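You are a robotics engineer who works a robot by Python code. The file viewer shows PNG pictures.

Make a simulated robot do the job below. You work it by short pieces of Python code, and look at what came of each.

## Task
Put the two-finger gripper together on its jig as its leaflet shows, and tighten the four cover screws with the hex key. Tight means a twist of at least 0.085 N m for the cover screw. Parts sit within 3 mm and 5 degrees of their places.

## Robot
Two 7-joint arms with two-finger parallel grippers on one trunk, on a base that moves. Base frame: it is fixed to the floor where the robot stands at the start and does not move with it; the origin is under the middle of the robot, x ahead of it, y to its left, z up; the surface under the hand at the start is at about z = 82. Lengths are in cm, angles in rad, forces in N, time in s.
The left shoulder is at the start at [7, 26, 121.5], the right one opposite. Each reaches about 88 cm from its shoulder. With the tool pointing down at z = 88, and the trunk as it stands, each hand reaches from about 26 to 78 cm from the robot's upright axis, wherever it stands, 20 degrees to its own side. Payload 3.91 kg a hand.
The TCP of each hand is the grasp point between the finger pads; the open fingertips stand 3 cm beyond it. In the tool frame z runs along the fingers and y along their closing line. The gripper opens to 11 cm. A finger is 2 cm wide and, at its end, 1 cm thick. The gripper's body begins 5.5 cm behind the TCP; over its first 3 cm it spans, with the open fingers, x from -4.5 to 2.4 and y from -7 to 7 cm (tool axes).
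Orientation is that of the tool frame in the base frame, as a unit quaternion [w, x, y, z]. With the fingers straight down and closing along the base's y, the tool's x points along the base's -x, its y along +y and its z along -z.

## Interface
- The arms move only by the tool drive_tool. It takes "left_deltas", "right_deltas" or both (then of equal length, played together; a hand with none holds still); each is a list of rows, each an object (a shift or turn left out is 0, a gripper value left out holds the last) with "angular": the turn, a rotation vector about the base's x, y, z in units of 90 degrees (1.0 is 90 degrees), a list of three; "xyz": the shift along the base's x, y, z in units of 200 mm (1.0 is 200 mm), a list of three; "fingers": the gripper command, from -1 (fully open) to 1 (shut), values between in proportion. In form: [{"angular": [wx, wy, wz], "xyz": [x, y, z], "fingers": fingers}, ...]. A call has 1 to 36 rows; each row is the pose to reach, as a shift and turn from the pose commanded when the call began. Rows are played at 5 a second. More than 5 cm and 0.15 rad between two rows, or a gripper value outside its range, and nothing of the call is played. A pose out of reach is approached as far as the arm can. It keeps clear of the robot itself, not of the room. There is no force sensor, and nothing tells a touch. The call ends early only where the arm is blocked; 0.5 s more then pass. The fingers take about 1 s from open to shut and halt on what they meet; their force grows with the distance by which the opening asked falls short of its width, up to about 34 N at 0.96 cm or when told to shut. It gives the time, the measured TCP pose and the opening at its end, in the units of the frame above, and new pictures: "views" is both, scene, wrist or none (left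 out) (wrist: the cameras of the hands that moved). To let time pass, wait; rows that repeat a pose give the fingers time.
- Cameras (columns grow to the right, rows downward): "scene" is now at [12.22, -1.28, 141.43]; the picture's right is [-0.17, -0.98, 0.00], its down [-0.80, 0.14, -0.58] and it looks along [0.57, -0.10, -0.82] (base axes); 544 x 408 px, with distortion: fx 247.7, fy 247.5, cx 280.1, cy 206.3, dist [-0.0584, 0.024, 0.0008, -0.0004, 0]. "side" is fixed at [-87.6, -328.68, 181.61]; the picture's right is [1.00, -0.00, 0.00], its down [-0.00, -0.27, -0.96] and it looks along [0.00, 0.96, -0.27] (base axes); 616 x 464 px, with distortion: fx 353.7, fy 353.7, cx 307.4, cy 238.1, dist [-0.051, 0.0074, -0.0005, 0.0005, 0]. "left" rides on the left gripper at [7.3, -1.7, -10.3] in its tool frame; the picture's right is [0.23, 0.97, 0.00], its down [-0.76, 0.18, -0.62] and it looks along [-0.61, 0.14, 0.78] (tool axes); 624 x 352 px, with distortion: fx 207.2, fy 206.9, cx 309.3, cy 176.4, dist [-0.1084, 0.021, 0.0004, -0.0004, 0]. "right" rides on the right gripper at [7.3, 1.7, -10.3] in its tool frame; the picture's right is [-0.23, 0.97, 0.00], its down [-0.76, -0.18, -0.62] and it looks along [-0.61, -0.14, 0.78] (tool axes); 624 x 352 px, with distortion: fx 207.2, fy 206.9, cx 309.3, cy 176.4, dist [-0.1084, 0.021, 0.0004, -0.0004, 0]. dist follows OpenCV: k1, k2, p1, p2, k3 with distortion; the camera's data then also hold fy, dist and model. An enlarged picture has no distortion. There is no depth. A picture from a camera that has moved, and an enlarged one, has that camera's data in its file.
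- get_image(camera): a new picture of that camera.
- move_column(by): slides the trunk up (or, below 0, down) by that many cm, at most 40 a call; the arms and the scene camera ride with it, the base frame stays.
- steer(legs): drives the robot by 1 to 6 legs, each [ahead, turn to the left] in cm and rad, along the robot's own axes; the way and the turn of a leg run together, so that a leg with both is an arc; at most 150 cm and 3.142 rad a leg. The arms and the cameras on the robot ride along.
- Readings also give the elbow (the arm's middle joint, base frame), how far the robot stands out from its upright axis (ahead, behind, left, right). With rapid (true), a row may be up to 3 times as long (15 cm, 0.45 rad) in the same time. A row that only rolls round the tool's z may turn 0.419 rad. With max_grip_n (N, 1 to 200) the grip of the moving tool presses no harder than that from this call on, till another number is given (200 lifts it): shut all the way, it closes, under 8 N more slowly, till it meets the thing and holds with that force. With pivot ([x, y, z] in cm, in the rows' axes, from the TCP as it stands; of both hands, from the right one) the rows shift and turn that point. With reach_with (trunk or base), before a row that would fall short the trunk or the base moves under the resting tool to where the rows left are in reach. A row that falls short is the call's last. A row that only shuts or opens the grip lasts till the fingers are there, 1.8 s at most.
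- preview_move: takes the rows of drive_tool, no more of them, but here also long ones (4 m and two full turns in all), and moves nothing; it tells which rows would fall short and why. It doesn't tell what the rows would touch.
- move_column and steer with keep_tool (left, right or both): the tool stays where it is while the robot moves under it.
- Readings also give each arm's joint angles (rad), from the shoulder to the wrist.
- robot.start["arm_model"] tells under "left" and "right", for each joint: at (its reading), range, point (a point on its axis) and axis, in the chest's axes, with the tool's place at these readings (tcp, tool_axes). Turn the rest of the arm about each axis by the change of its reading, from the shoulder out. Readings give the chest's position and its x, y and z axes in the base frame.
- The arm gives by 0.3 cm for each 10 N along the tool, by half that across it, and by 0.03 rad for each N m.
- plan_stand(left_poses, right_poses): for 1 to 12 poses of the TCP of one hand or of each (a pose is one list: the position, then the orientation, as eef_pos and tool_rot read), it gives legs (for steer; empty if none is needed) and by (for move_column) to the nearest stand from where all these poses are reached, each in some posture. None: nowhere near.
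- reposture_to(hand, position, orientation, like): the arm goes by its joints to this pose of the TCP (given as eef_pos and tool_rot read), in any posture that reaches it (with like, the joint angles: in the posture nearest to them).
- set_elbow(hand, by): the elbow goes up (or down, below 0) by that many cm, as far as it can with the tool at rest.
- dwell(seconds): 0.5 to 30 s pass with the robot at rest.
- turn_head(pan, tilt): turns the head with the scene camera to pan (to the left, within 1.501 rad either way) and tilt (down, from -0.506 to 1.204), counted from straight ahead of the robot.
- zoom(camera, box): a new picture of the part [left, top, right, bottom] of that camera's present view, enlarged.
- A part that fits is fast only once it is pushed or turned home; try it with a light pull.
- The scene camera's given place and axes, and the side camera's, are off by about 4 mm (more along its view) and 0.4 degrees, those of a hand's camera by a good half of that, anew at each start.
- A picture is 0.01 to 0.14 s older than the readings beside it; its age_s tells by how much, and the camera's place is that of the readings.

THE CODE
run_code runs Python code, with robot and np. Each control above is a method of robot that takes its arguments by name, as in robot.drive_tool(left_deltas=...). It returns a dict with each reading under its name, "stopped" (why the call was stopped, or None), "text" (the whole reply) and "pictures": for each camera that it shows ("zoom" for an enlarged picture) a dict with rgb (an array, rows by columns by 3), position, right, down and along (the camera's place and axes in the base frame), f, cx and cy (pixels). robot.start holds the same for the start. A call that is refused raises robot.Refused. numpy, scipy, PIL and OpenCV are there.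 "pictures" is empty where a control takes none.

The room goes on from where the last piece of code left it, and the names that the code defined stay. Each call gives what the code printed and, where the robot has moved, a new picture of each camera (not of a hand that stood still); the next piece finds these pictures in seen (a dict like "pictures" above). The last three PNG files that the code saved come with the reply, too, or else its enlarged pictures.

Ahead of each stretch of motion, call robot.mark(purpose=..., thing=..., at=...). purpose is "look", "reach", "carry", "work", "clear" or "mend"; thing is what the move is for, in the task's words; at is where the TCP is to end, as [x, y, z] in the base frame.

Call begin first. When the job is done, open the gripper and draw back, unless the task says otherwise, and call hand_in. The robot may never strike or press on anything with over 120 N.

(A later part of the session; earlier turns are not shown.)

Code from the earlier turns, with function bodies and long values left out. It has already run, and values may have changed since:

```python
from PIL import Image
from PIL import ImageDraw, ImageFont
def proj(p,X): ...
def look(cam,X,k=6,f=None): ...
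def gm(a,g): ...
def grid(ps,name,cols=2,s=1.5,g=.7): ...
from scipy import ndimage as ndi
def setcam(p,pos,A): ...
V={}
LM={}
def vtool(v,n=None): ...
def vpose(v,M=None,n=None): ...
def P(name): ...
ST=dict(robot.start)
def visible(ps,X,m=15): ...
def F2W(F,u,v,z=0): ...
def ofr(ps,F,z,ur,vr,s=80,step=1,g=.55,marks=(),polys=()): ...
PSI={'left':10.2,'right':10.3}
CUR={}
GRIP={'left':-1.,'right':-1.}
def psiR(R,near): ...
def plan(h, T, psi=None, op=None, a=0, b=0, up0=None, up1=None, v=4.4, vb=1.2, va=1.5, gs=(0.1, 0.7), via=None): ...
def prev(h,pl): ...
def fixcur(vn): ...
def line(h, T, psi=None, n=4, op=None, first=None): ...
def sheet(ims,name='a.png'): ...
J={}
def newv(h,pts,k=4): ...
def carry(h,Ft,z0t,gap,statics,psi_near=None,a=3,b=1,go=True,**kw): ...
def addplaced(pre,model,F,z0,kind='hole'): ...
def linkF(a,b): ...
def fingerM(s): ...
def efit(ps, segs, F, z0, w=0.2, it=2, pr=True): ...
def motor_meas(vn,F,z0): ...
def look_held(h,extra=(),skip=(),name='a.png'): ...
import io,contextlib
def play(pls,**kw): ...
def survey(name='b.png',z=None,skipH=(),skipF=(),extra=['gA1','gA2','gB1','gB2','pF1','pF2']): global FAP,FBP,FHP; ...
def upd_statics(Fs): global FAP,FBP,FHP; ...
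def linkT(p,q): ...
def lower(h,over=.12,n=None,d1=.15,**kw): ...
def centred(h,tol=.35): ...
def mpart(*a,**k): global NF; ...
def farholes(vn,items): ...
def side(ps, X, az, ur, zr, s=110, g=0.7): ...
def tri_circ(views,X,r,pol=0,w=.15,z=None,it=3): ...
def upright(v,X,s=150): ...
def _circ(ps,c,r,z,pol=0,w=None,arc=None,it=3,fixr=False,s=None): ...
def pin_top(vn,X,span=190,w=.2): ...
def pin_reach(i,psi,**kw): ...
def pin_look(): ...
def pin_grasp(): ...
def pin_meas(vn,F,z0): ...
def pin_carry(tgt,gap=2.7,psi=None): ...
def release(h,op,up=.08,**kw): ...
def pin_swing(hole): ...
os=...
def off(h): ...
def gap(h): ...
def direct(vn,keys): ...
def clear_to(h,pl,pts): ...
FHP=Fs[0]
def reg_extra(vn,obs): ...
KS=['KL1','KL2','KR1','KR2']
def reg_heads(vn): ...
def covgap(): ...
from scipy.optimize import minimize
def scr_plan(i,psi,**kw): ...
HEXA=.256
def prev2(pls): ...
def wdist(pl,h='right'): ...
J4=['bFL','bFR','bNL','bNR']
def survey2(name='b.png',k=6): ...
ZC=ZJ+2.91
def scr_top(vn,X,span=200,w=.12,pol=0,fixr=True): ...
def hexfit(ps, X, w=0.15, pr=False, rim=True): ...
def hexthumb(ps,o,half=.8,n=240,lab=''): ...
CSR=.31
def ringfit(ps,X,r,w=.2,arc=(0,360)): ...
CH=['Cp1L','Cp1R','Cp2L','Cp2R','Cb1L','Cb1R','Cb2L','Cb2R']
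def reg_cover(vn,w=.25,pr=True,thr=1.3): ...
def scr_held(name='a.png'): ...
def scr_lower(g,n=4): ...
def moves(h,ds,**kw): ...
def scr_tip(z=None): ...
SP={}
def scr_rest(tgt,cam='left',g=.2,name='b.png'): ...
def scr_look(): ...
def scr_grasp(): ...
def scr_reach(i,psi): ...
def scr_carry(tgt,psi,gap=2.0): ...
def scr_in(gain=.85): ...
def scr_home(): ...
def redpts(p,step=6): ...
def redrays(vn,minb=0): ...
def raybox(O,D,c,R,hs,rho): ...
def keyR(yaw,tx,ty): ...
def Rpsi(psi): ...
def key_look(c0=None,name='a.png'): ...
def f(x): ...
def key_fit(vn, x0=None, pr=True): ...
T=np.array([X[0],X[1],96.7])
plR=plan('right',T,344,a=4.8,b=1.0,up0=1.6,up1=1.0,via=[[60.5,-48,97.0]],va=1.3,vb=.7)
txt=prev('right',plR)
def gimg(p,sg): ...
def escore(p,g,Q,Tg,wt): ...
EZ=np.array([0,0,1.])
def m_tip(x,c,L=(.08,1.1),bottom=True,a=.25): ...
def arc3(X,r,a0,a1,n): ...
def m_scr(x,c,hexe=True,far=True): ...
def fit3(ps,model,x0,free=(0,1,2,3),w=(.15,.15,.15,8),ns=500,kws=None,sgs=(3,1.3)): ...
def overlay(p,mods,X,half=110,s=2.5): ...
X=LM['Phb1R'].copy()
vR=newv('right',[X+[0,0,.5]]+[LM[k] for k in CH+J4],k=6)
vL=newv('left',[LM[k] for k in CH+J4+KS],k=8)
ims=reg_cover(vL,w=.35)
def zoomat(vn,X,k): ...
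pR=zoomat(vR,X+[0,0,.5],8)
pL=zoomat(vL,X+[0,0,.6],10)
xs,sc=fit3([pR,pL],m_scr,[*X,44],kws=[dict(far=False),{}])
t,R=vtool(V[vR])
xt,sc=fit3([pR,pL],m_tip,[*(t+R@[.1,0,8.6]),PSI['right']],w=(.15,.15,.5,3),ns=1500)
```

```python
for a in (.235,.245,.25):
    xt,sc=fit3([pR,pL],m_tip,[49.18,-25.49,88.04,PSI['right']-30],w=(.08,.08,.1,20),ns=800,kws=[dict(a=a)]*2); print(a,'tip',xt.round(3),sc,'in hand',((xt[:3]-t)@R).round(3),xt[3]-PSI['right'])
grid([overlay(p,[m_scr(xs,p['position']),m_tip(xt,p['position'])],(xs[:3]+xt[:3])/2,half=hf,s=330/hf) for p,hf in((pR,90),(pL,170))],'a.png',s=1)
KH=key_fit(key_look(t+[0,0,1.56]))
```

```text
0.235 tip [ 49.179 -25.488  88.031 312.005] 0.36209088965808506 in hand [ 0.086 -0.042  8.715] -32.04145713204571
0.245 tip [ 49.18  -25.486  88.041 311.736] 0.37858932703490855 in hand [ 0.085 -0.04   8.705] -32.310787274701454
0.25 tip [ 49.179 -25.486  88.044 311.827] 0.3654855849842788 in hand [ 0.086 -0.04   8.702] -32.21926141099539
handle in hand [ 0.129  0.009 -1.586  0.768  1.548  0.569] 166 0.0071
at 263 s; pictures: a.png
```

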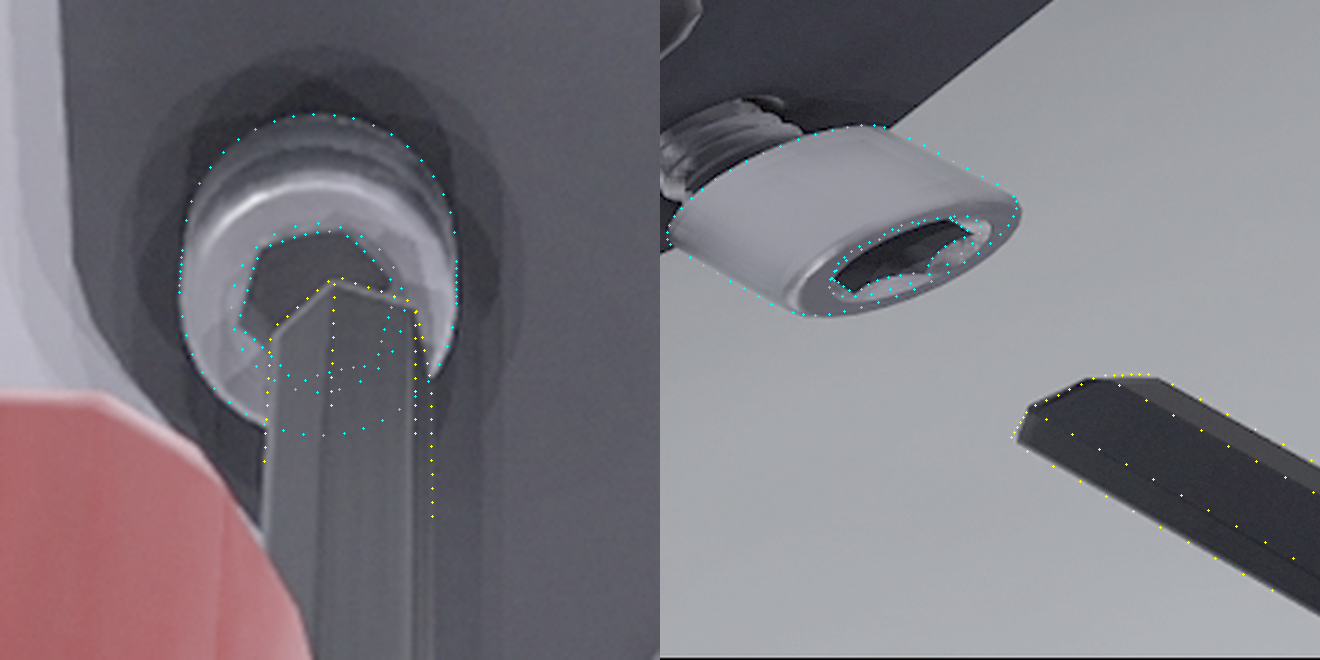

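```python
KT=np.array([.085,-.04,8.62]); KTH=-31.
for k in SP: SP[k]['top']=ZC+.94
def shifted(p,d): q=dict(p); q['position']=p['position']+d; return q
def qt(fn,*a,**k):
    with contextlib.redirect_stdout(io.StringIO()): return fn(*a,**k)
def key_meas(tgt,inside=False,name='a.png',hexw=8):
    global KT
    S=SP[tgt]; X=np.array([*LM['Ph'+tgt[1:]][:2],S['top']])
    vR=newv('right',[],k=6); t,R=vtool(V[vR]); tip0=t+R@KT
    vL=newv('left',[LM[k] for k in CH[:4]],k=8); qt(reg_cover,vL,w=.35)
    M=(X+tip0)/2; pR=zoomat(vR,M,8); pL=zoomat(vL,M-[0,0,.2],10)
    xr,s1=fit3([pR],m_scr,[*X,S['hex']],free=(0,1) if inside else (0,1,3),w=(.25,.25,0,hexw),ns=700,kws=[dict(far=False,hexe=not inside)])
    xl,s2=fit3([pL],m_scr,[*X,xr[3]],free=(0,2),w=(.3,0,.35,0),ns=500,kws=[dict(far=not inside,hexe=not inside)])
    dR=X-xr[:3]; dL=X-xl[:3]; pR=shifted(pR,dR); pL=shifted(pL,dL); t=t+dR; tip0=t+R@KT; psi=psiR(R,PSI['right'])
    CUR['right']=t.copy(); PSI['right']=psi
    if inside:
        xt,s3=fit3([pR,pL],m_tip,[*X[:2],X[2]+.05,psi+KTH],free=(0,1),w=(.15,.15,0,0),ns=200,kws=[dict(a=.245,bottom=False,L=(.2,1.2))]*2); xt[2]=tip0[2]
    else:
        xt,s3=fit3([pR,pL],m_tip,[*tip0,psi+KTH],free=(0,1,2),w=(.2,.2,.25,0),ns=900,kws=[dict(a=.245)]*2); S['hex']=xr[3]%60
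    inh=(xt[:3]-t)@R; d=xt[:3]-X; dth=near6(psi+KTH,S['hex'])-S['hex']
    print('tip-screw',d.round(3),'dth %.1f'%dth,'hex %.1f'%S['hex'],'in hand',inh.round(3),'scores',np.round([s1,s2,s3],2),'| left view: top %.2f'%(xl[2]-ZC),'dR',dR.round(2),'psi %.2f'%psi,'tilt',np.degrees(R[:2,2]).round(2),'w',ST['right_gripper_width'])
    xs=np.r_[X,S['hex']]; xo=np.r_[xt[:2],X[2]+.05,xt[3]] if inside else xt
    grid([overlay(p,[m_scr(xs,p['position'],hexe=not inside),m_tip(xo,p['position'],a=.245,bottom=not inside)],X,half=hf,s=280/hf) for p,hf in((pR,90),(pL,170))],name,s=1)
    S.update(d=d,dth=dth,inh=inh,ltop=xl[2]-ZC); return d,dth,inh
def near6(a,ref): return ref+(a-ref+30)%60-30
def tcp_for(tip,psi): return np.array(tip)-Rpsi(psi)@KT
d,dth,inh=key_meas('Cb1R'); KT=np.array([inh[0],inh[1],inh[2]])
tgt='Cb1R'; X=np.array([*LM['Ph'+tgt[1:]][:2],SP[tgt]['top']]); psi=near6(SP[tgt]['hex']-KTH,370); T=tcp_for(X+[0,0,.25],psi); print(psi,T-CUR['right'])
pl=line('right',T,psi,n=5); pl[:,3]=PSI['right']+(psi-PSI['right'])*np.array([.25,.5,.75,1,1]); pl[:,:2]=CUR['right'][:2]+(T[:2]-CUR['right'][:2])*np.array([.4,.8,1,1,1])[:,None]
robot.mark(purpose='work',thing='cover screw',at=T.tolist()); play({'right':pl}); key_meas(tgt)
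```

```text
tip-screw [-0.164  0.24   1.085] dth 25.3 hex 47.8 in hand [ 0.057 -0.046  8.779] scores [0.39 0.35 0.38] | left view: top 1.03 dR [0.02 0.02 0.  ] psi 344.09 tilt [0.17 0.29] w 1.58
378.8441838378093 [ 0.161 -0.162 -0.835]
right t 264.2 rows 5 at [ 49.28 -25.71  95.78] err [-0.131 -0.024 -0.1  ] psi 379.00 (0.16) tilt [-0.15  0.21] w 1.58 q [1.419, -0.054, -2.101, 2.135, -1.192, -0.405, -2.712] cz 138.25
tip-screw [-0.011  0.136 -0.04 ] dth 11.0 hex 36.9 in hand [-0.038  0.125  9.056] scores [0.38 0.32 0.34] | left view: top 1.04 dR [-0.   -0.06  0.  ] psi 378.90 tilt [0.07 0.28] w 1.58
at 264 s; pictures: scene, right, side, a.png
```

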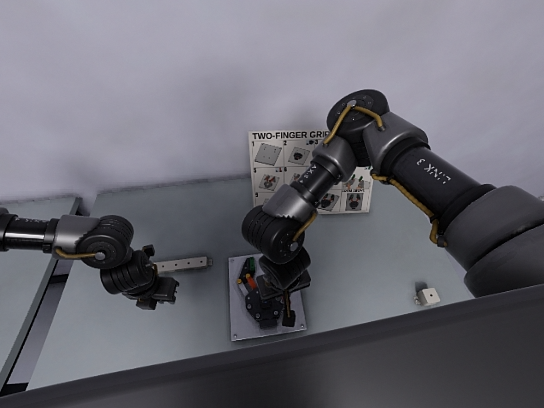

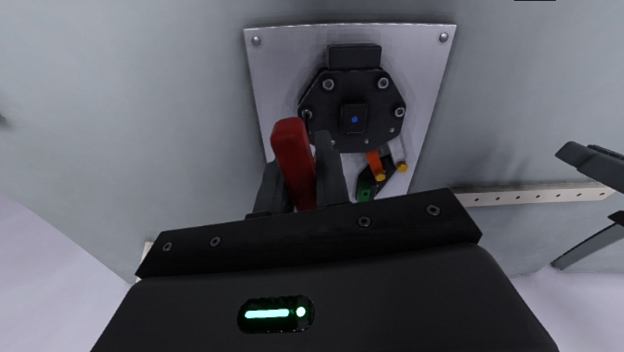

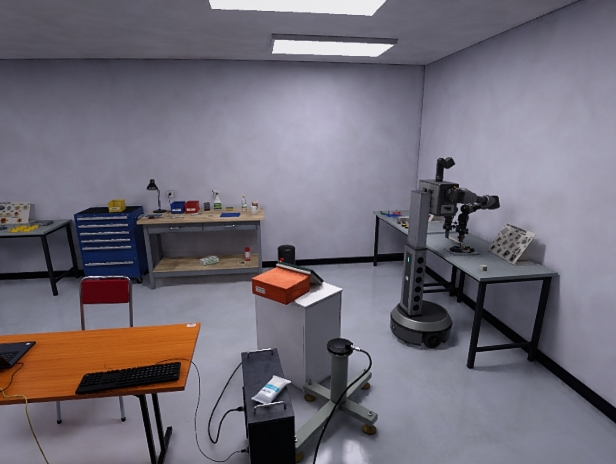

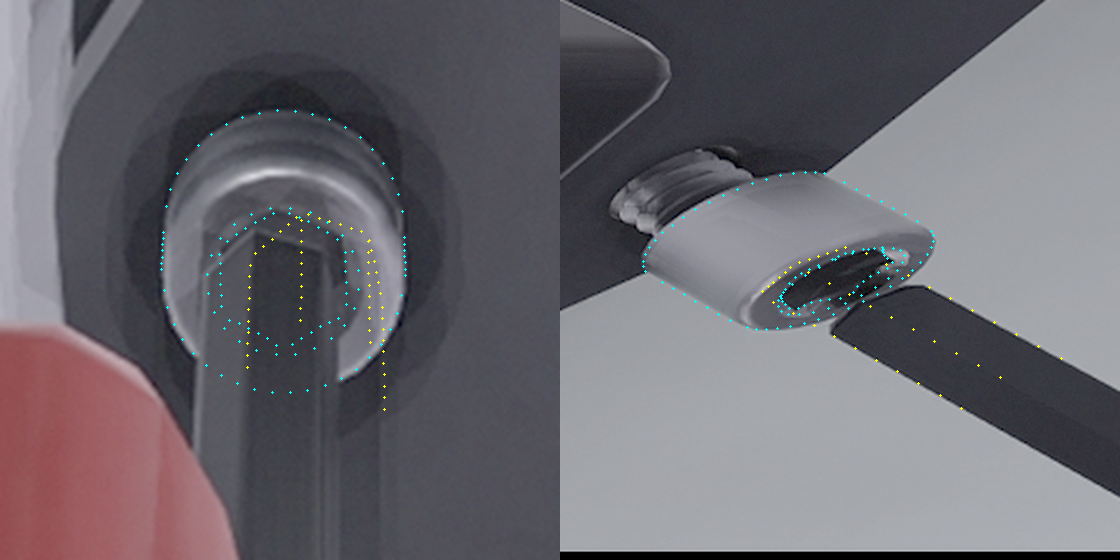

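```python
def fit3(ps,model,x0,free=(0,1,2,3),w=(.15,.15,.15,8),ns=500,kws=None,sgs=(2.5,1.3),B=None):
    kws=kws or [{}]*len(ps); x0=np.array(x0,float); rng=np.random.default_rng(0)
    B=np.diag(w)[list(free)] if B is None else np.array(B,float); n=len(B)
    def F(z,gs): return -sum(escore(p,g,*model(x0+z@B,p['position'],**k)) for p,g,k in zip(ps,gs,kws))+(np.maximum(np.abs(z)-1,0)**2).sum()
    gs=[gimg(p,sgs[0]) for p in ps]; Zs=np.r_[np.zeros((1,n)),rng.uniform(-1,1,(ns,n))]; v=np.array([F(z,gs) for z in Zs]); cands=Zs[np.argsort(v)[:5]]
    nm=lambda z,gs,d:minimize(F,z,args=(gs,),method='Nelder-Mead',options=dict(initial_simplex=np.r_[[z],z+d*np.eye(n)],xatol=.004,fatol=1e-6))
    g2=[gimg(p,sgs[1]) for p in ps]; o=min([nm(nm(z,gs,.15).x,g2,.05) for z in cands],key=lambda o:o.fun); return x0+o.x@B,-o.fun/len(ps)
def key_meas(tgt,inside=False,name='a.png',wt=.07):
    S=SP[tgt]; X=np.array([*LM['Ph'+tgt[1:]][:2],S['top']])
    vR=newv('right',[],k=6); t,R=vtool(V[vR]); tip0=t+R@KT; psi=psiR(R,PSI['right'])
    vL=newv('left',[LM[k] for k in CH[:4]],k=8); qt(reg_cover,vL,w=.35)
    M=(X+tip0)/2; pR=zoomat(vR,M,8); pL=zoomat(vL,M-[0,0,.2],10)
    xr,s1=fit3([pR],m_scr,[*X,S['hex']],free=(0,1),w=(.25,.25,0,0),ns=600,kws=[dict(far=False,hexe=False)])
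    xl,s2=fit3([pL],m_scr,[*X,S['hex']],free=(0,2),w=(.3,0,.35,0),ns=500,kws=[dict(far=not inside,hexe=False)])
    dR=X-xr[:3]; dL=X-xl[:3]; pR=shifted(pR,dR); pL=shifted(pL,dL); t=t+dR; tip0=t+R@KT
    CUR['right']=t.copy(); PSI['right']=psi; L0=max(X[2]-tip0[2],0)+.1
    xt,s3=fit3([pR],m_tip,[*tip0,psi+KTH],free=(0,1),w=(wt,wt,0,0),ns=300,kws=[dict(a=.245,bottom=not inside,L=(L0,L0+1.3))])
    if inside: xt,s4=fit3([pR,pL],m_tip,[*tip0,psi+KTH],free=(0,1),w=(.15,.15,0,0),ns=400,kws=[dict(a=.245,bottom=False,L=(L0+.1,L0+1.3))]*2)
    else:
        u=xt[:3]-pR['position']; u/=abs(u[2]); xt,s4=fit3([pL],m_tip,xt,B=[np.r_[u*.2,0]],ns=60,kws=[dict(a=.245)])
    inh=(xt[:3]-t)@R; d=xt[:3]-X; dth=near6(psi+KTH,S['hex'])-S['hex']
    print('tip-screw',d.round(3),'dth %.1f'%dth,'in hand',inh.round(3),'scores',np.round([s1,s2,s3,s4],2),'| left view: top %.2f'%(xl[2]-ZC),'dR',dR.round(2),'psi %.2f'%psi,'tilt',np.degrees(R[:2,2]).round(2),'w',ST['right_gripper_width'])
    xs=np.r_[X,S['hex']]
    grid([overlay(p,[m_scr(xs,p['position'],hexe=False),m_tip(xt,p['position'],a=.245,bottom=not inside,L=(L0,L0+1.3))],X,half=hf,s=280/hf) for p,hf in((pR,90),(pL,170))],name,s=1)
    S.update(d=d,dth=dth,inh=inh,ltop=xl[2]-ZC); return d,dth,inh
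def hex_angles(keys,cam='right',name='b.png',setv=True):
    Xs={k:np.array([*LM['Ph'+k[1:]][:2],SP[k]['top']]) for k in keys}; vn=newv(cam,list(Xs.values())+[LM[k] for k in CH[:4]],k=8); ims=[]; out={}
    for k,X in Xs.items():
        if not visible(P(vn),X,m=30): print(k,'not in view'); continue
        o=hexfit(P(vn),X,w=.21); ims.append(hexthumb(P(vn),o,lab=k)); print(k,'hex %.1f (was %.1f) score %.1f'%(o[4],SP[k]['hex'],o[5]),(o[:2]-X[:2]).round(2)); out[k]=o
        if setv: SP[k]['hex']=o[4]
    sheet(ims,name); return out
SP['Cb1R']['hex']=44.3; KT=np.array([.075,-.043,8.74])
hex_angles(['Cb2R','Cb2L','Cb1L']); key_meas('Cb1R')
```

```text
Cb2R hex 43.9 (was 44.6) score 5.5 [-0.    0.07]
Cb2L hex 37.7 (was 37.5) score 5.1 [0.01 0.07]
Cb1L hex 39.2 (was 37.7) score 5.0 [0.02 0.07]
tip-screw [-0.058 -0.054  0.332] dth 3.6 in hand [ 0.064 -0.041  8.684] scores [0.52 0.33 0.26 0.36] | left view: top 1.02 dR [-0.01 -0.06  0.  ] psi 378.90 tilt [0.07 0.28] w 1.58
at 264 s; pictures: b.png, a.png
```

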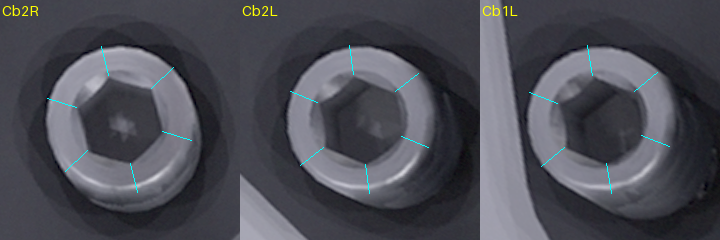

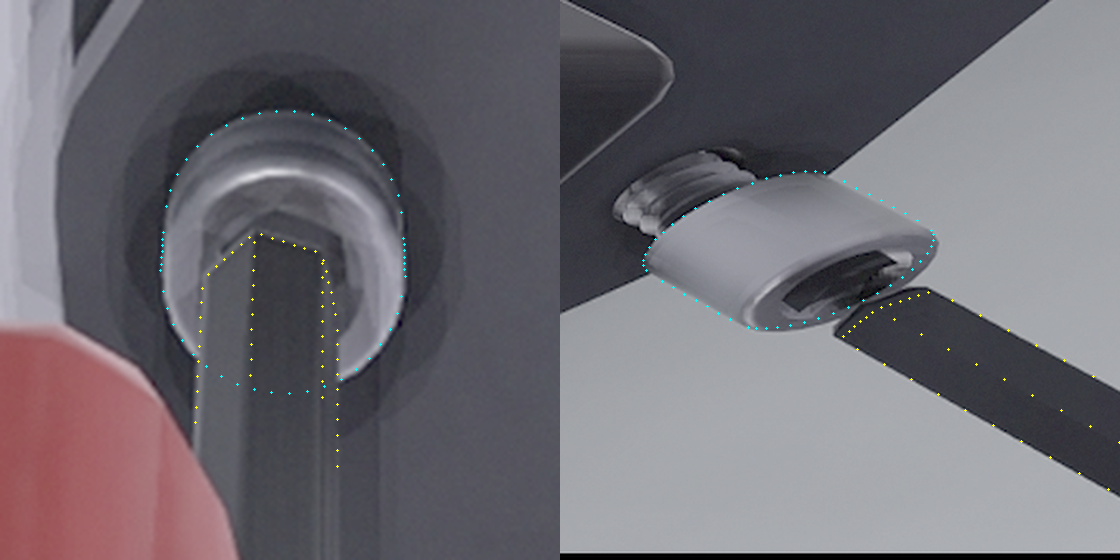

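```python
def key_in(tgt,depth=.22,gain=.9):
    S=SP[tgt]; d=-S['d'][:2]*gain; dz=-(S['d'][2]+depth); a=-S['dth']
    moves('right',[(*d,dz*.15,a),(*d,dz*.45,a),(*d,dz*.75,a),(*d,dz,a)]); return key_meas(tgt,inside=True)
KT=np.array([.068,-.042,8.70]); SP['Cb1R']['dth']=3.2; SP['Cb1R']['d'][2]=.3
key_in('Cb1R')
```

```text
right t 265.3 rows 4 at [ 49.27 -25.75  95.23] err [-0.132 -0.012 -0.117] psi 375.87 (0.17) tilt [-0.16  0.32] w 1.58 q [1.405, -0.051, -2.105, 2.117, -1.19, -0.414, -2.677] cz 138.26
tip-screw [-0.009  0.002 -0.305] dth 0.7 in hand [ 0.084 -0.047  8.7  ] scores [0.53 0.36 0.29 0.41] | left view: top 1.02 dR [0.09 0.03 0.  ] psi 375.96 tilt [-0.    0.28] w 1.58
at 265 s; pictures: scene, right, side, a.png
```

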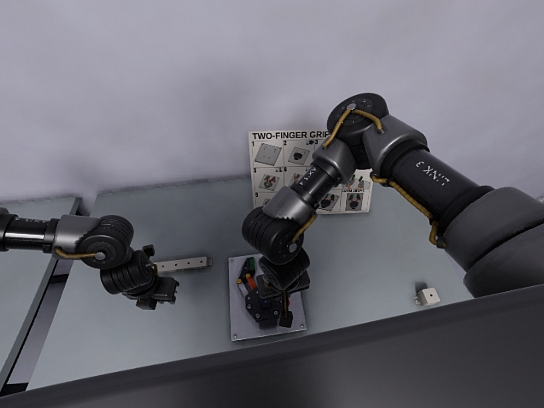

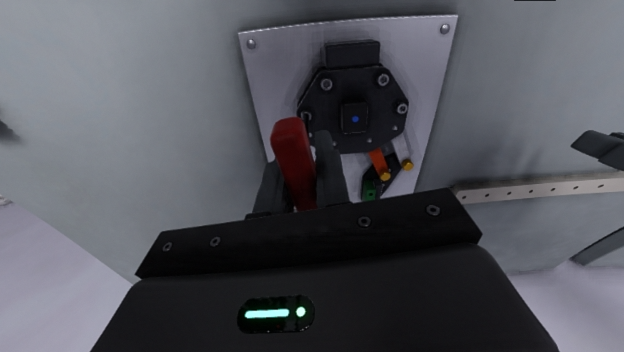

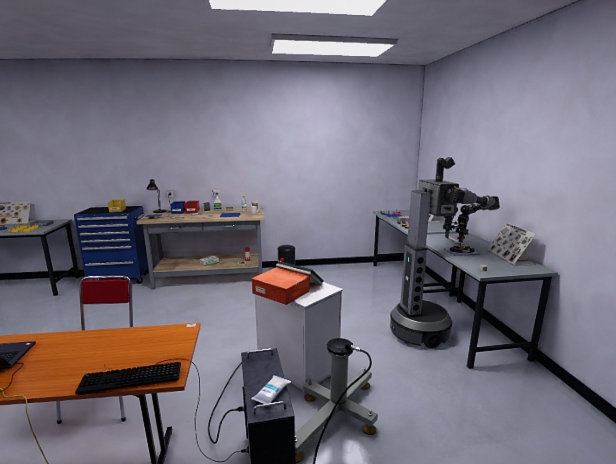

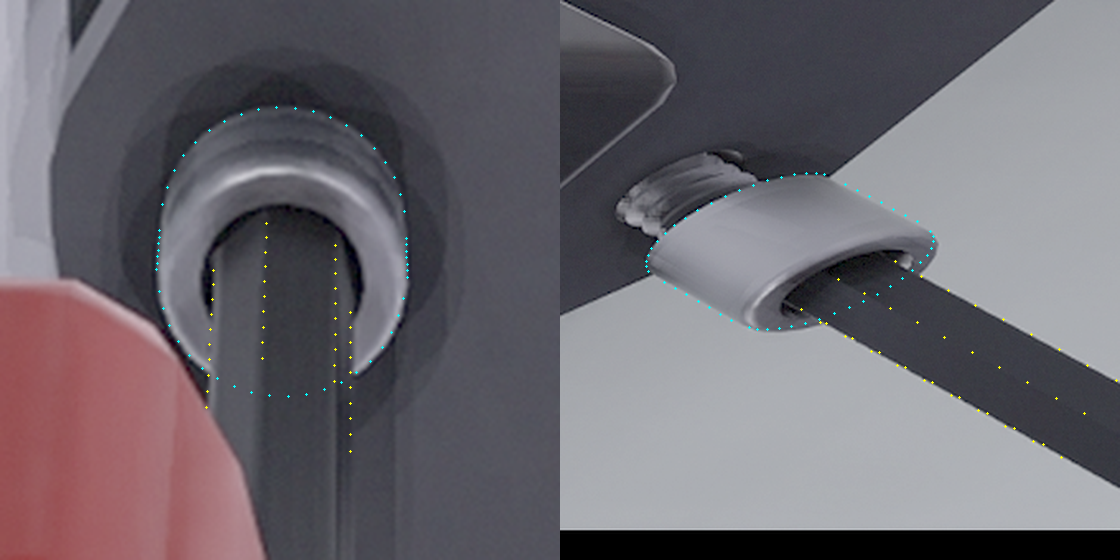

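```python
def turn_rows(ang,dz,rate=20,dz0=0,dxy=(0,0)):
    h='right'; N=max(2,int(np.ceil(abs(ang)/rate+1))); wv=np.ones(N); wv[0]=wv[-1]=.5; s=np.cumsum(wv)/wv.sum()
    tip=CUR[h]+Rpsi(PSI[h])@KT+[*dxy,0]
    return np.array([[*tcp_for(tip+[0,0,dz0+dz*x],PSI[h]+ang*x),PSI[h]+ang*x,GRIP[h]] for x in s])
def turn(tgt,ang,dz,dz0=0,rate=20,dxy=(0,0),meas=True):
    pl=turn_rows(ang,dz,rate,dz0,dxy); p0=PSI['right']; robot.mark(purpose='work',thing='cover screw',at=pl[-1,:3].tolist())
    play({'right':pl}); S=SP[tgt]; S['turned']=S.get('turned',0)+p0-PSI['right']; S['hex']=(PSI['right']+KTH)%60; print('turned in all %.0f'%S['turned'])
    if meas: key_meas(tgt,inside=True)
KT=np.array([.075,-.044,8.70])
turn('Cb1R',-120,-.04,dz0=-.1)
```

```text
right t 267.0 rows 7 at [ 49.25 -25.89  95.23] err [-0.146 -0.023  0.124] psi 255.46 (-0.50) tilt [ 0.16 -0.02] w 1.58 q [1.377, -0.038, -2.073, 2.115, -1.239, -0.421, -0.576] cz 138.27
turned in all 121
tip-screw [-0.004 -0.01  -0.318] dth 0.0 in hand [ 0.098 -0.016  8.7  ] scores [0.49 0.35 0.31 0.41] | left view: top 1.00 dR [ 0.01 -0.    0.  ] psi 255.47 tilt [0.05 0.01] w 1.58
at 267 s; pictures: scene, right, side, a.png
```

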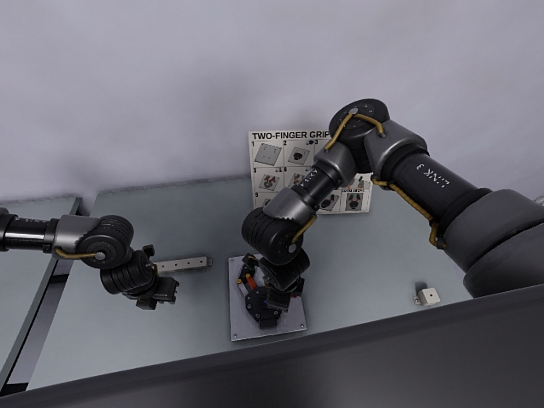

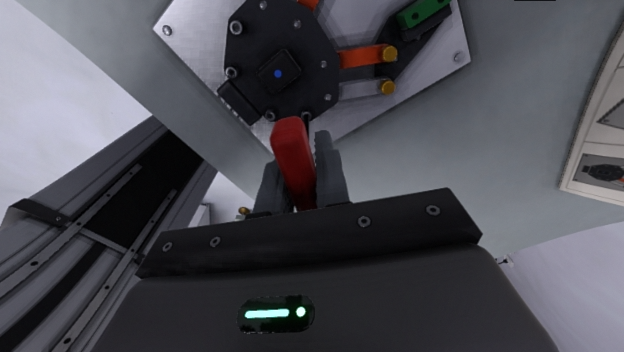

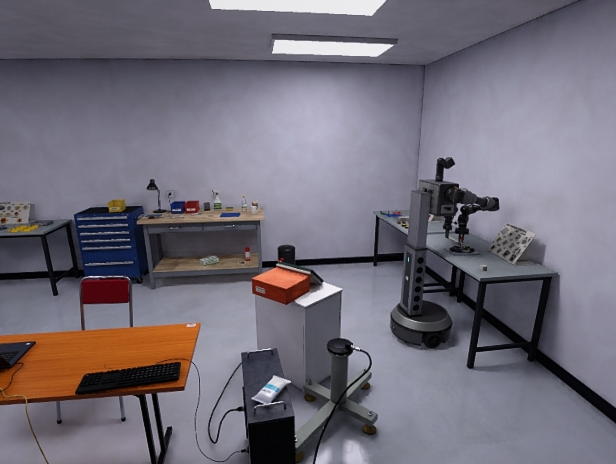

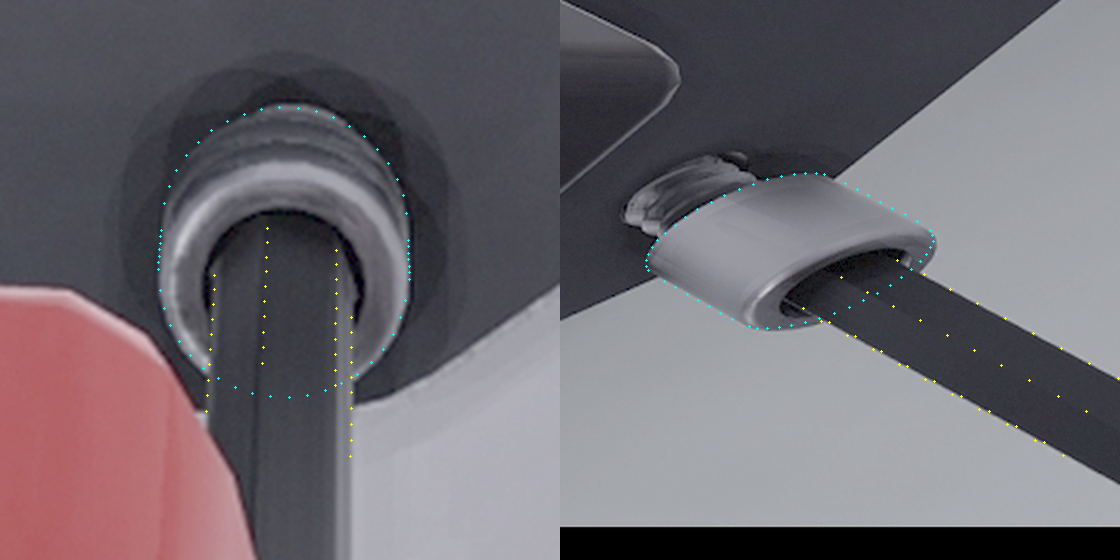

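```python
def m_hole(x,c):
    X=np.array(x[:3]); az=np.arctan2(*(c-X)[1::-1]); Q,T=arc3(X,.35,az-1.7,az+1.7,30); return Q,T,np.ones(30)
def scr_gap(tgt,name='b.png',inside=True):
    S=SP[tgt]; X=np.array([*LM['Ph'+tgt[1:]][:2],ZC+S.get('ltop',1.0)]); vL=newv('left',[LM[k] for k in CH[:4]],k=8); qt(reg_cover,vL,w=.35); pL=zoomat(vL,X-[0,0,.5],10)
    xl,s2=fit3([pL],m_scr,[*X,0],free=(0,2),w=(.2,0,.2,0),ns=500,kws=[dict(far=not inside,hexe=False)])
    xh,s3=fit3([pL],m_hole,[xl[0]+.012,X[1]+.03,ZC+.05,0],free=(0,2),w=(.05,0,.12,0),ns=300)
    print('top %.3f hole %.3f gap %.3f'%(xl[2]-ZC,xh[2]-ZC,xl[2]-.6-xh[2]),np.round([s2,s3],2))
    overlay(pL,[m_scr(xl,pL['position'],hexe=False),m_hole(xh,pL['position'])],X-[0,0,.5],half=170,s=2).save(name)
scr_gap('Cb1R')
turn('Cb1R',-196,-.055,rate=22); scr_gap('Cb1R')
```

```text
top 1.000 hole 0.089 gap 0.311 [0.35 0.42]
right t 269.4 rows 10 at [ 49.34 -25.7   95.08] err [ 0.012 -0.012 -0.098] psi 59.33 (-0.14) tilt [0. 0.] w 1.58 q [1.382, -0.042, -2.077, 2.11, -1.229, -0.414, 2.843] cz 138.19
turned in all 317
tip-screw [-0.016 -0.053 -0.382] dth 0.0 in hand [ 0.14  -0.011  8.7  ] scores [0.53 0.35 0.26 0.34] | left view: top 0.96 dR [0.02 0.03 0.  ] psi 59.34 tilt [-0.01 -0.  ] w 1.58
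top 0.958 hole 0.089 gap 0.269 [0.35 0.37]
at 269 s; pictures: scene, right, side, a.png, b.png
```

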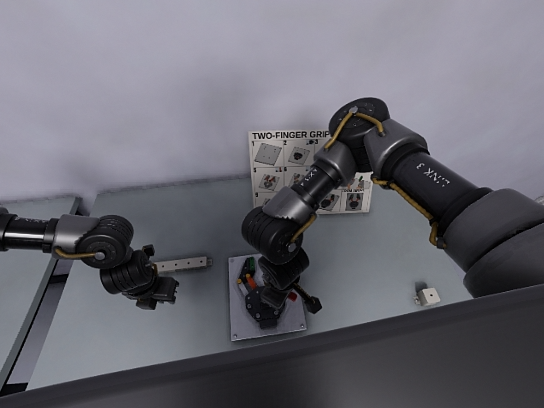

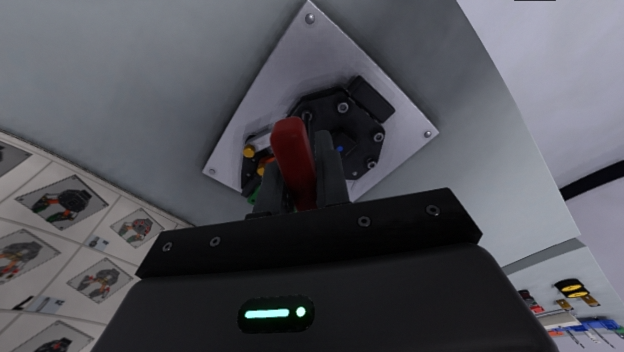

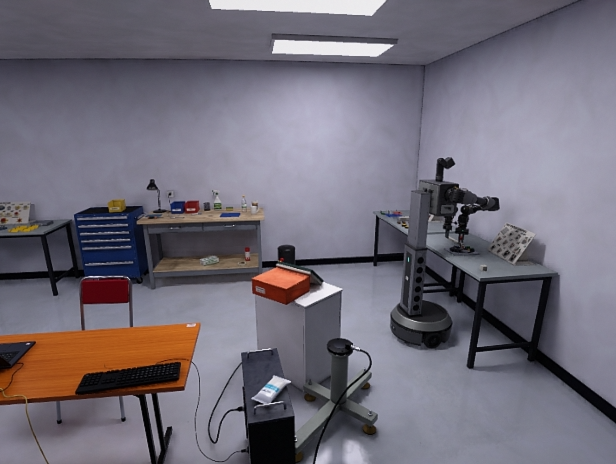

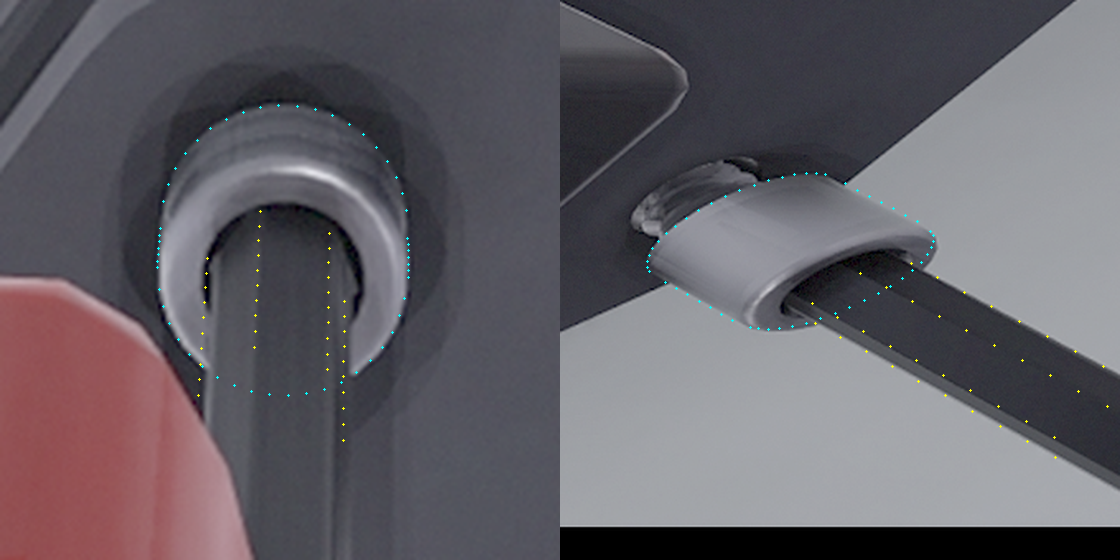

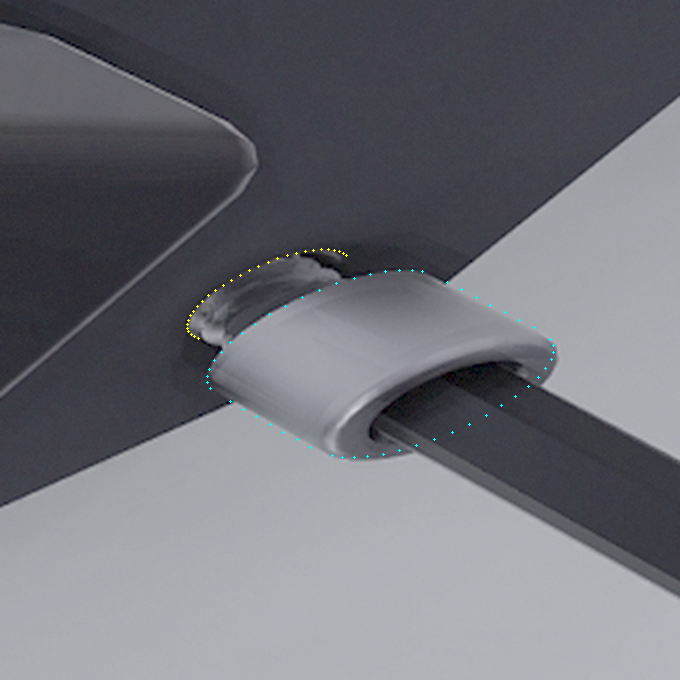

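```python
def rewind_rows(psi1,lift=.85,tipto=None,rate=23,back=2.):
    h='right'; p0=PSI[h]; tip=CUR[h]+Rpsi(p0)@KT; g=GRIP[h]; rows=[]
    for z in(.25,.7,1.): rows.append([*tcp_for(tip+[0,0,lift*z],p0+back),p0+back,g])
    a=psi1-p0-back; N=max(3,int(np.ceil(abs(a)/rate+1))); wv=np.ones(N); wv[0]=wv[-1]=.5; s=np.cumsum(wv)/wv.sum()
    t1=tip+[0,0,lift]; t2=t1 if tipto is None else np.array(tipto)
    for x in s: rows.append([*tcp_for(t1+(t2-t1)*x,p0+back+a*x),p0+back+a*x,g])
    return np.array(rows)
def rewind(tgt):
    S=SP[tgt]; S['hex']=(PSI['right']+KTH+2)%60; S['top']=ZC+S['ltop']-.085
    pl=rewind_rows(PSI['right']+302); robot.mark(purpose='work',thing='cover screw',at=pl[-1,:3].tolist()); play({'right':pl}); return key_meas(tgt)
rewind('Cb1R')
```

```text
right t 273.4 rows 18 at [ 49.44 -25.82  96.06] err [-0.053 -0.103  0.041] psi 361.49 (0.15) tilt [0.11 0.35] w 1.58 q [1.501, -0.103, -2.187, 2.15, -1.075, -0.386, -2.384] cz 137.92
tip-screw [ 0.05  -0.002  0.521] dth 0.3 in hand [ 0.028 -0.027  8.72 ] scores [0.51 0.29 0.29 0.24] | left view: top 0.99 dR [-0.    0.04  0.  ] psi 361.64 tilt [0.14 0.3 ] w 1.58
at 273 s; pictures: scene, right, side, a.png
```

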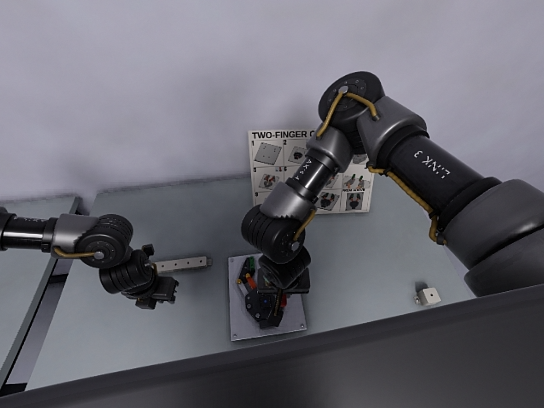

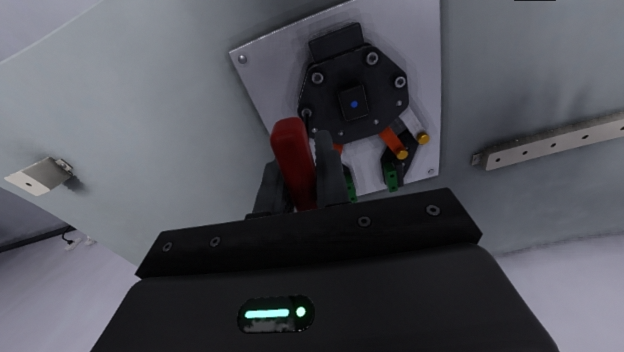

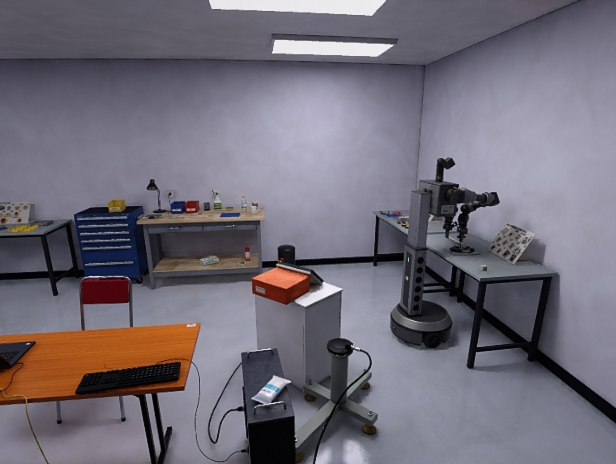

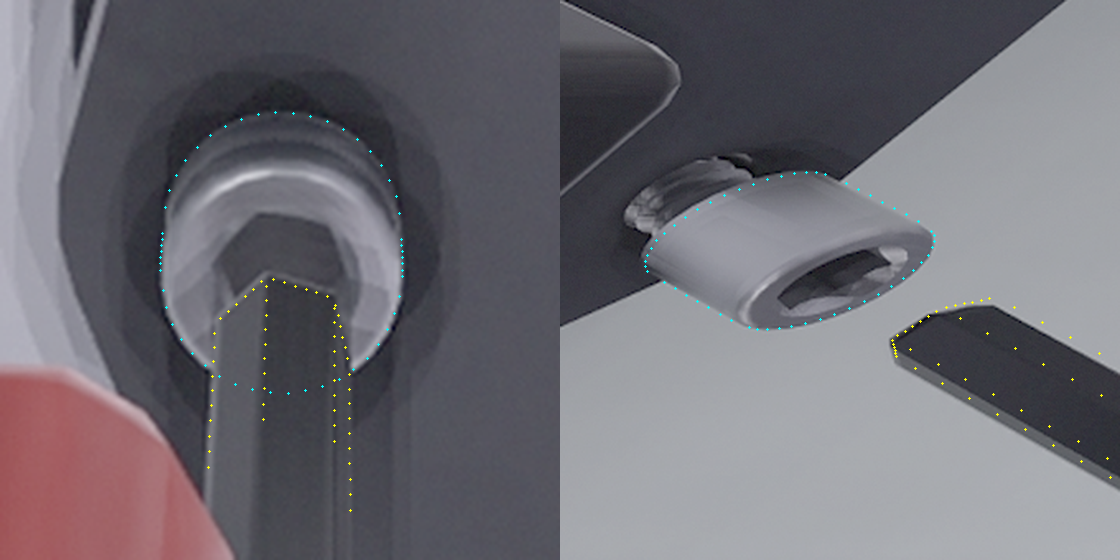

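```python
scr_gap('Cb1R',inside=False,name='a.png')
SP['Cb1L']['ltop']=1.0; scr_gap('Cb1L',inside=False,name='b.png'); SP['Cb2L']['ltop']=1.0; scr_gap('Cb2L',inside=False,name='c.png')
hex_angles(['Cb2R','Cb2L','Cb1L'],setv=False,name='d.png')
os.remove('d.png')
```

```text
top 0.987 hole 0.091 gap 0.296 [0.29 0.37]
top 1.041 hole 0.074 gap 0.367 [0.4  0.42]
top 1.054 hole 0.167 gap 0.286 [0.38 0.41]
Cb2R hex 44.6 (was 43.9) score 5.6 [-0.   -0.05]
Cb2L hex 38.0 (was 37.7) score 5.1 [-0.01 -0.05]
Cb1L hex 38.4 (was 39.2) score 5.1 [-0.01 -0.05]
at 273 s; pictures: a.png, b.png, c.png
```

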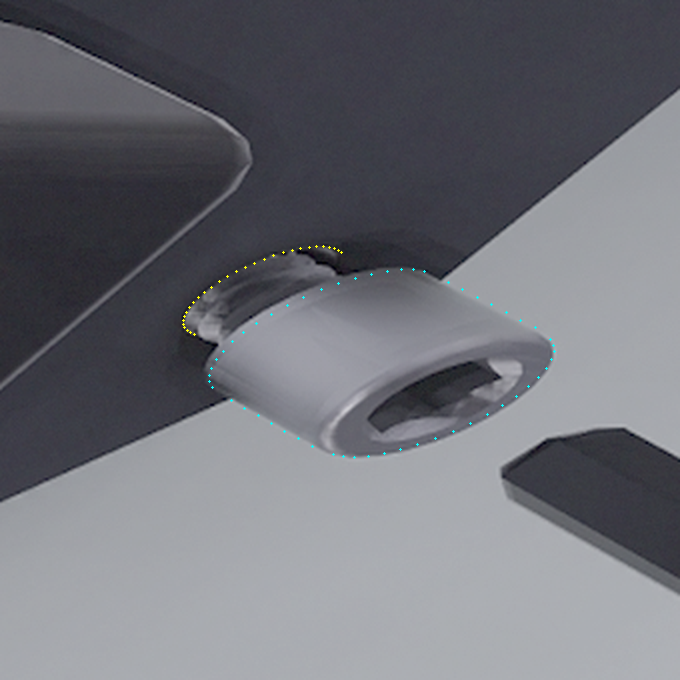

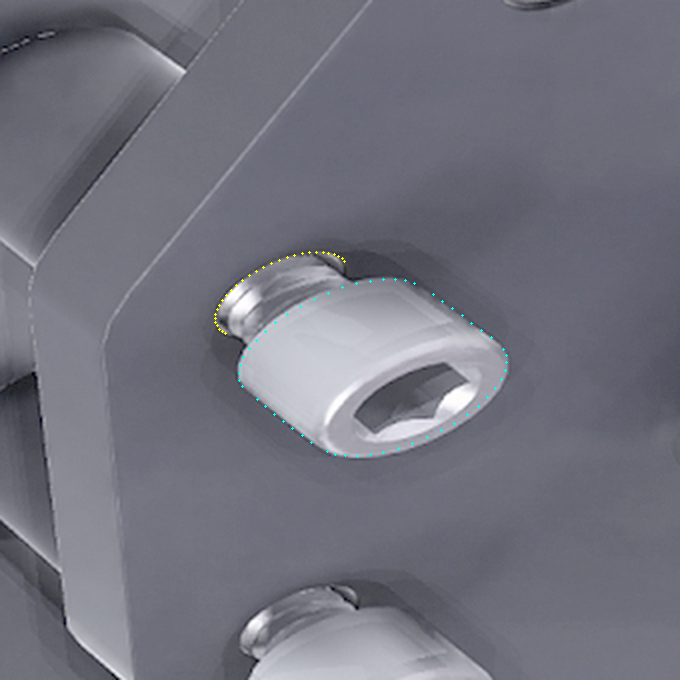

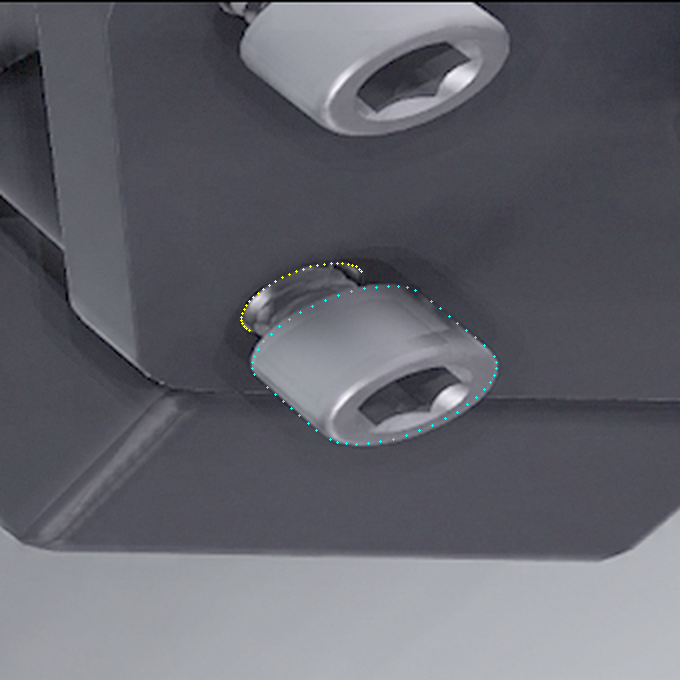

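```python
pts=[F2W(FHP,u,v,ZC) for u in(-6,-4,-2,0,2,4) for v in(-5.5,-2.5,0,2.5,5.5)]
vR=newv('right',pts+[LM[k] for k in J4+KS],k=5); reg_cover(vR); reg_heads(vR)
vL=newv('left',pts+[LM[k] for k in J4+KS],k=6); reg_cover(vL,w=.35)
a=ofr(P(vR),FHP,ZC,(-7,6),(-7,7),s=65,step=1,g=.45); b=ofr(P(vL),FHP,ZC,(-7,6),(-7,7),s=65,step=1,g=.45)
grid([a,b],'a.png',s=1)
grid([look('left',F2W(FHP,-1,4,ZC-.5),k=5),look('side',F2W(FHP,-1,-4,ZC),k=60)],'b.png',s=1.5,g=.45)
```

```text
R150 {'bFL': [-0.11, -0.09], 'bNR': [0.01, -0.06]}
{'Cp1L': [-0.07, -0.1], 'Cp1R': [-0.06, -0.07], 'Cp2L': [-0.05, -0.1], 'Cp2R': [-0.02, -0.05]}
reg [0.   0.06 0.07] [ 0.03 -0.   -0.08] maxres 0.6
['KL1', 'KL2']
reg [0.01 0.05 0.04] [ 0.03 -0.01 -0.07] maxres 1.6
L151 {'bNL': [-0.01, -0.04]}
{'Cp1L': [0.1, 0.11], 'Cp1R': [0.1, 0.13], 'Cp2L': [0.1, 0.1], 'Cp2R': [0.11, 0.12]}
reg [-0.04 -0.01  0.03] [-0.03 -0.04 -0.09] maxres 2.4
at 273 s; pictures: a.png, b.png
```

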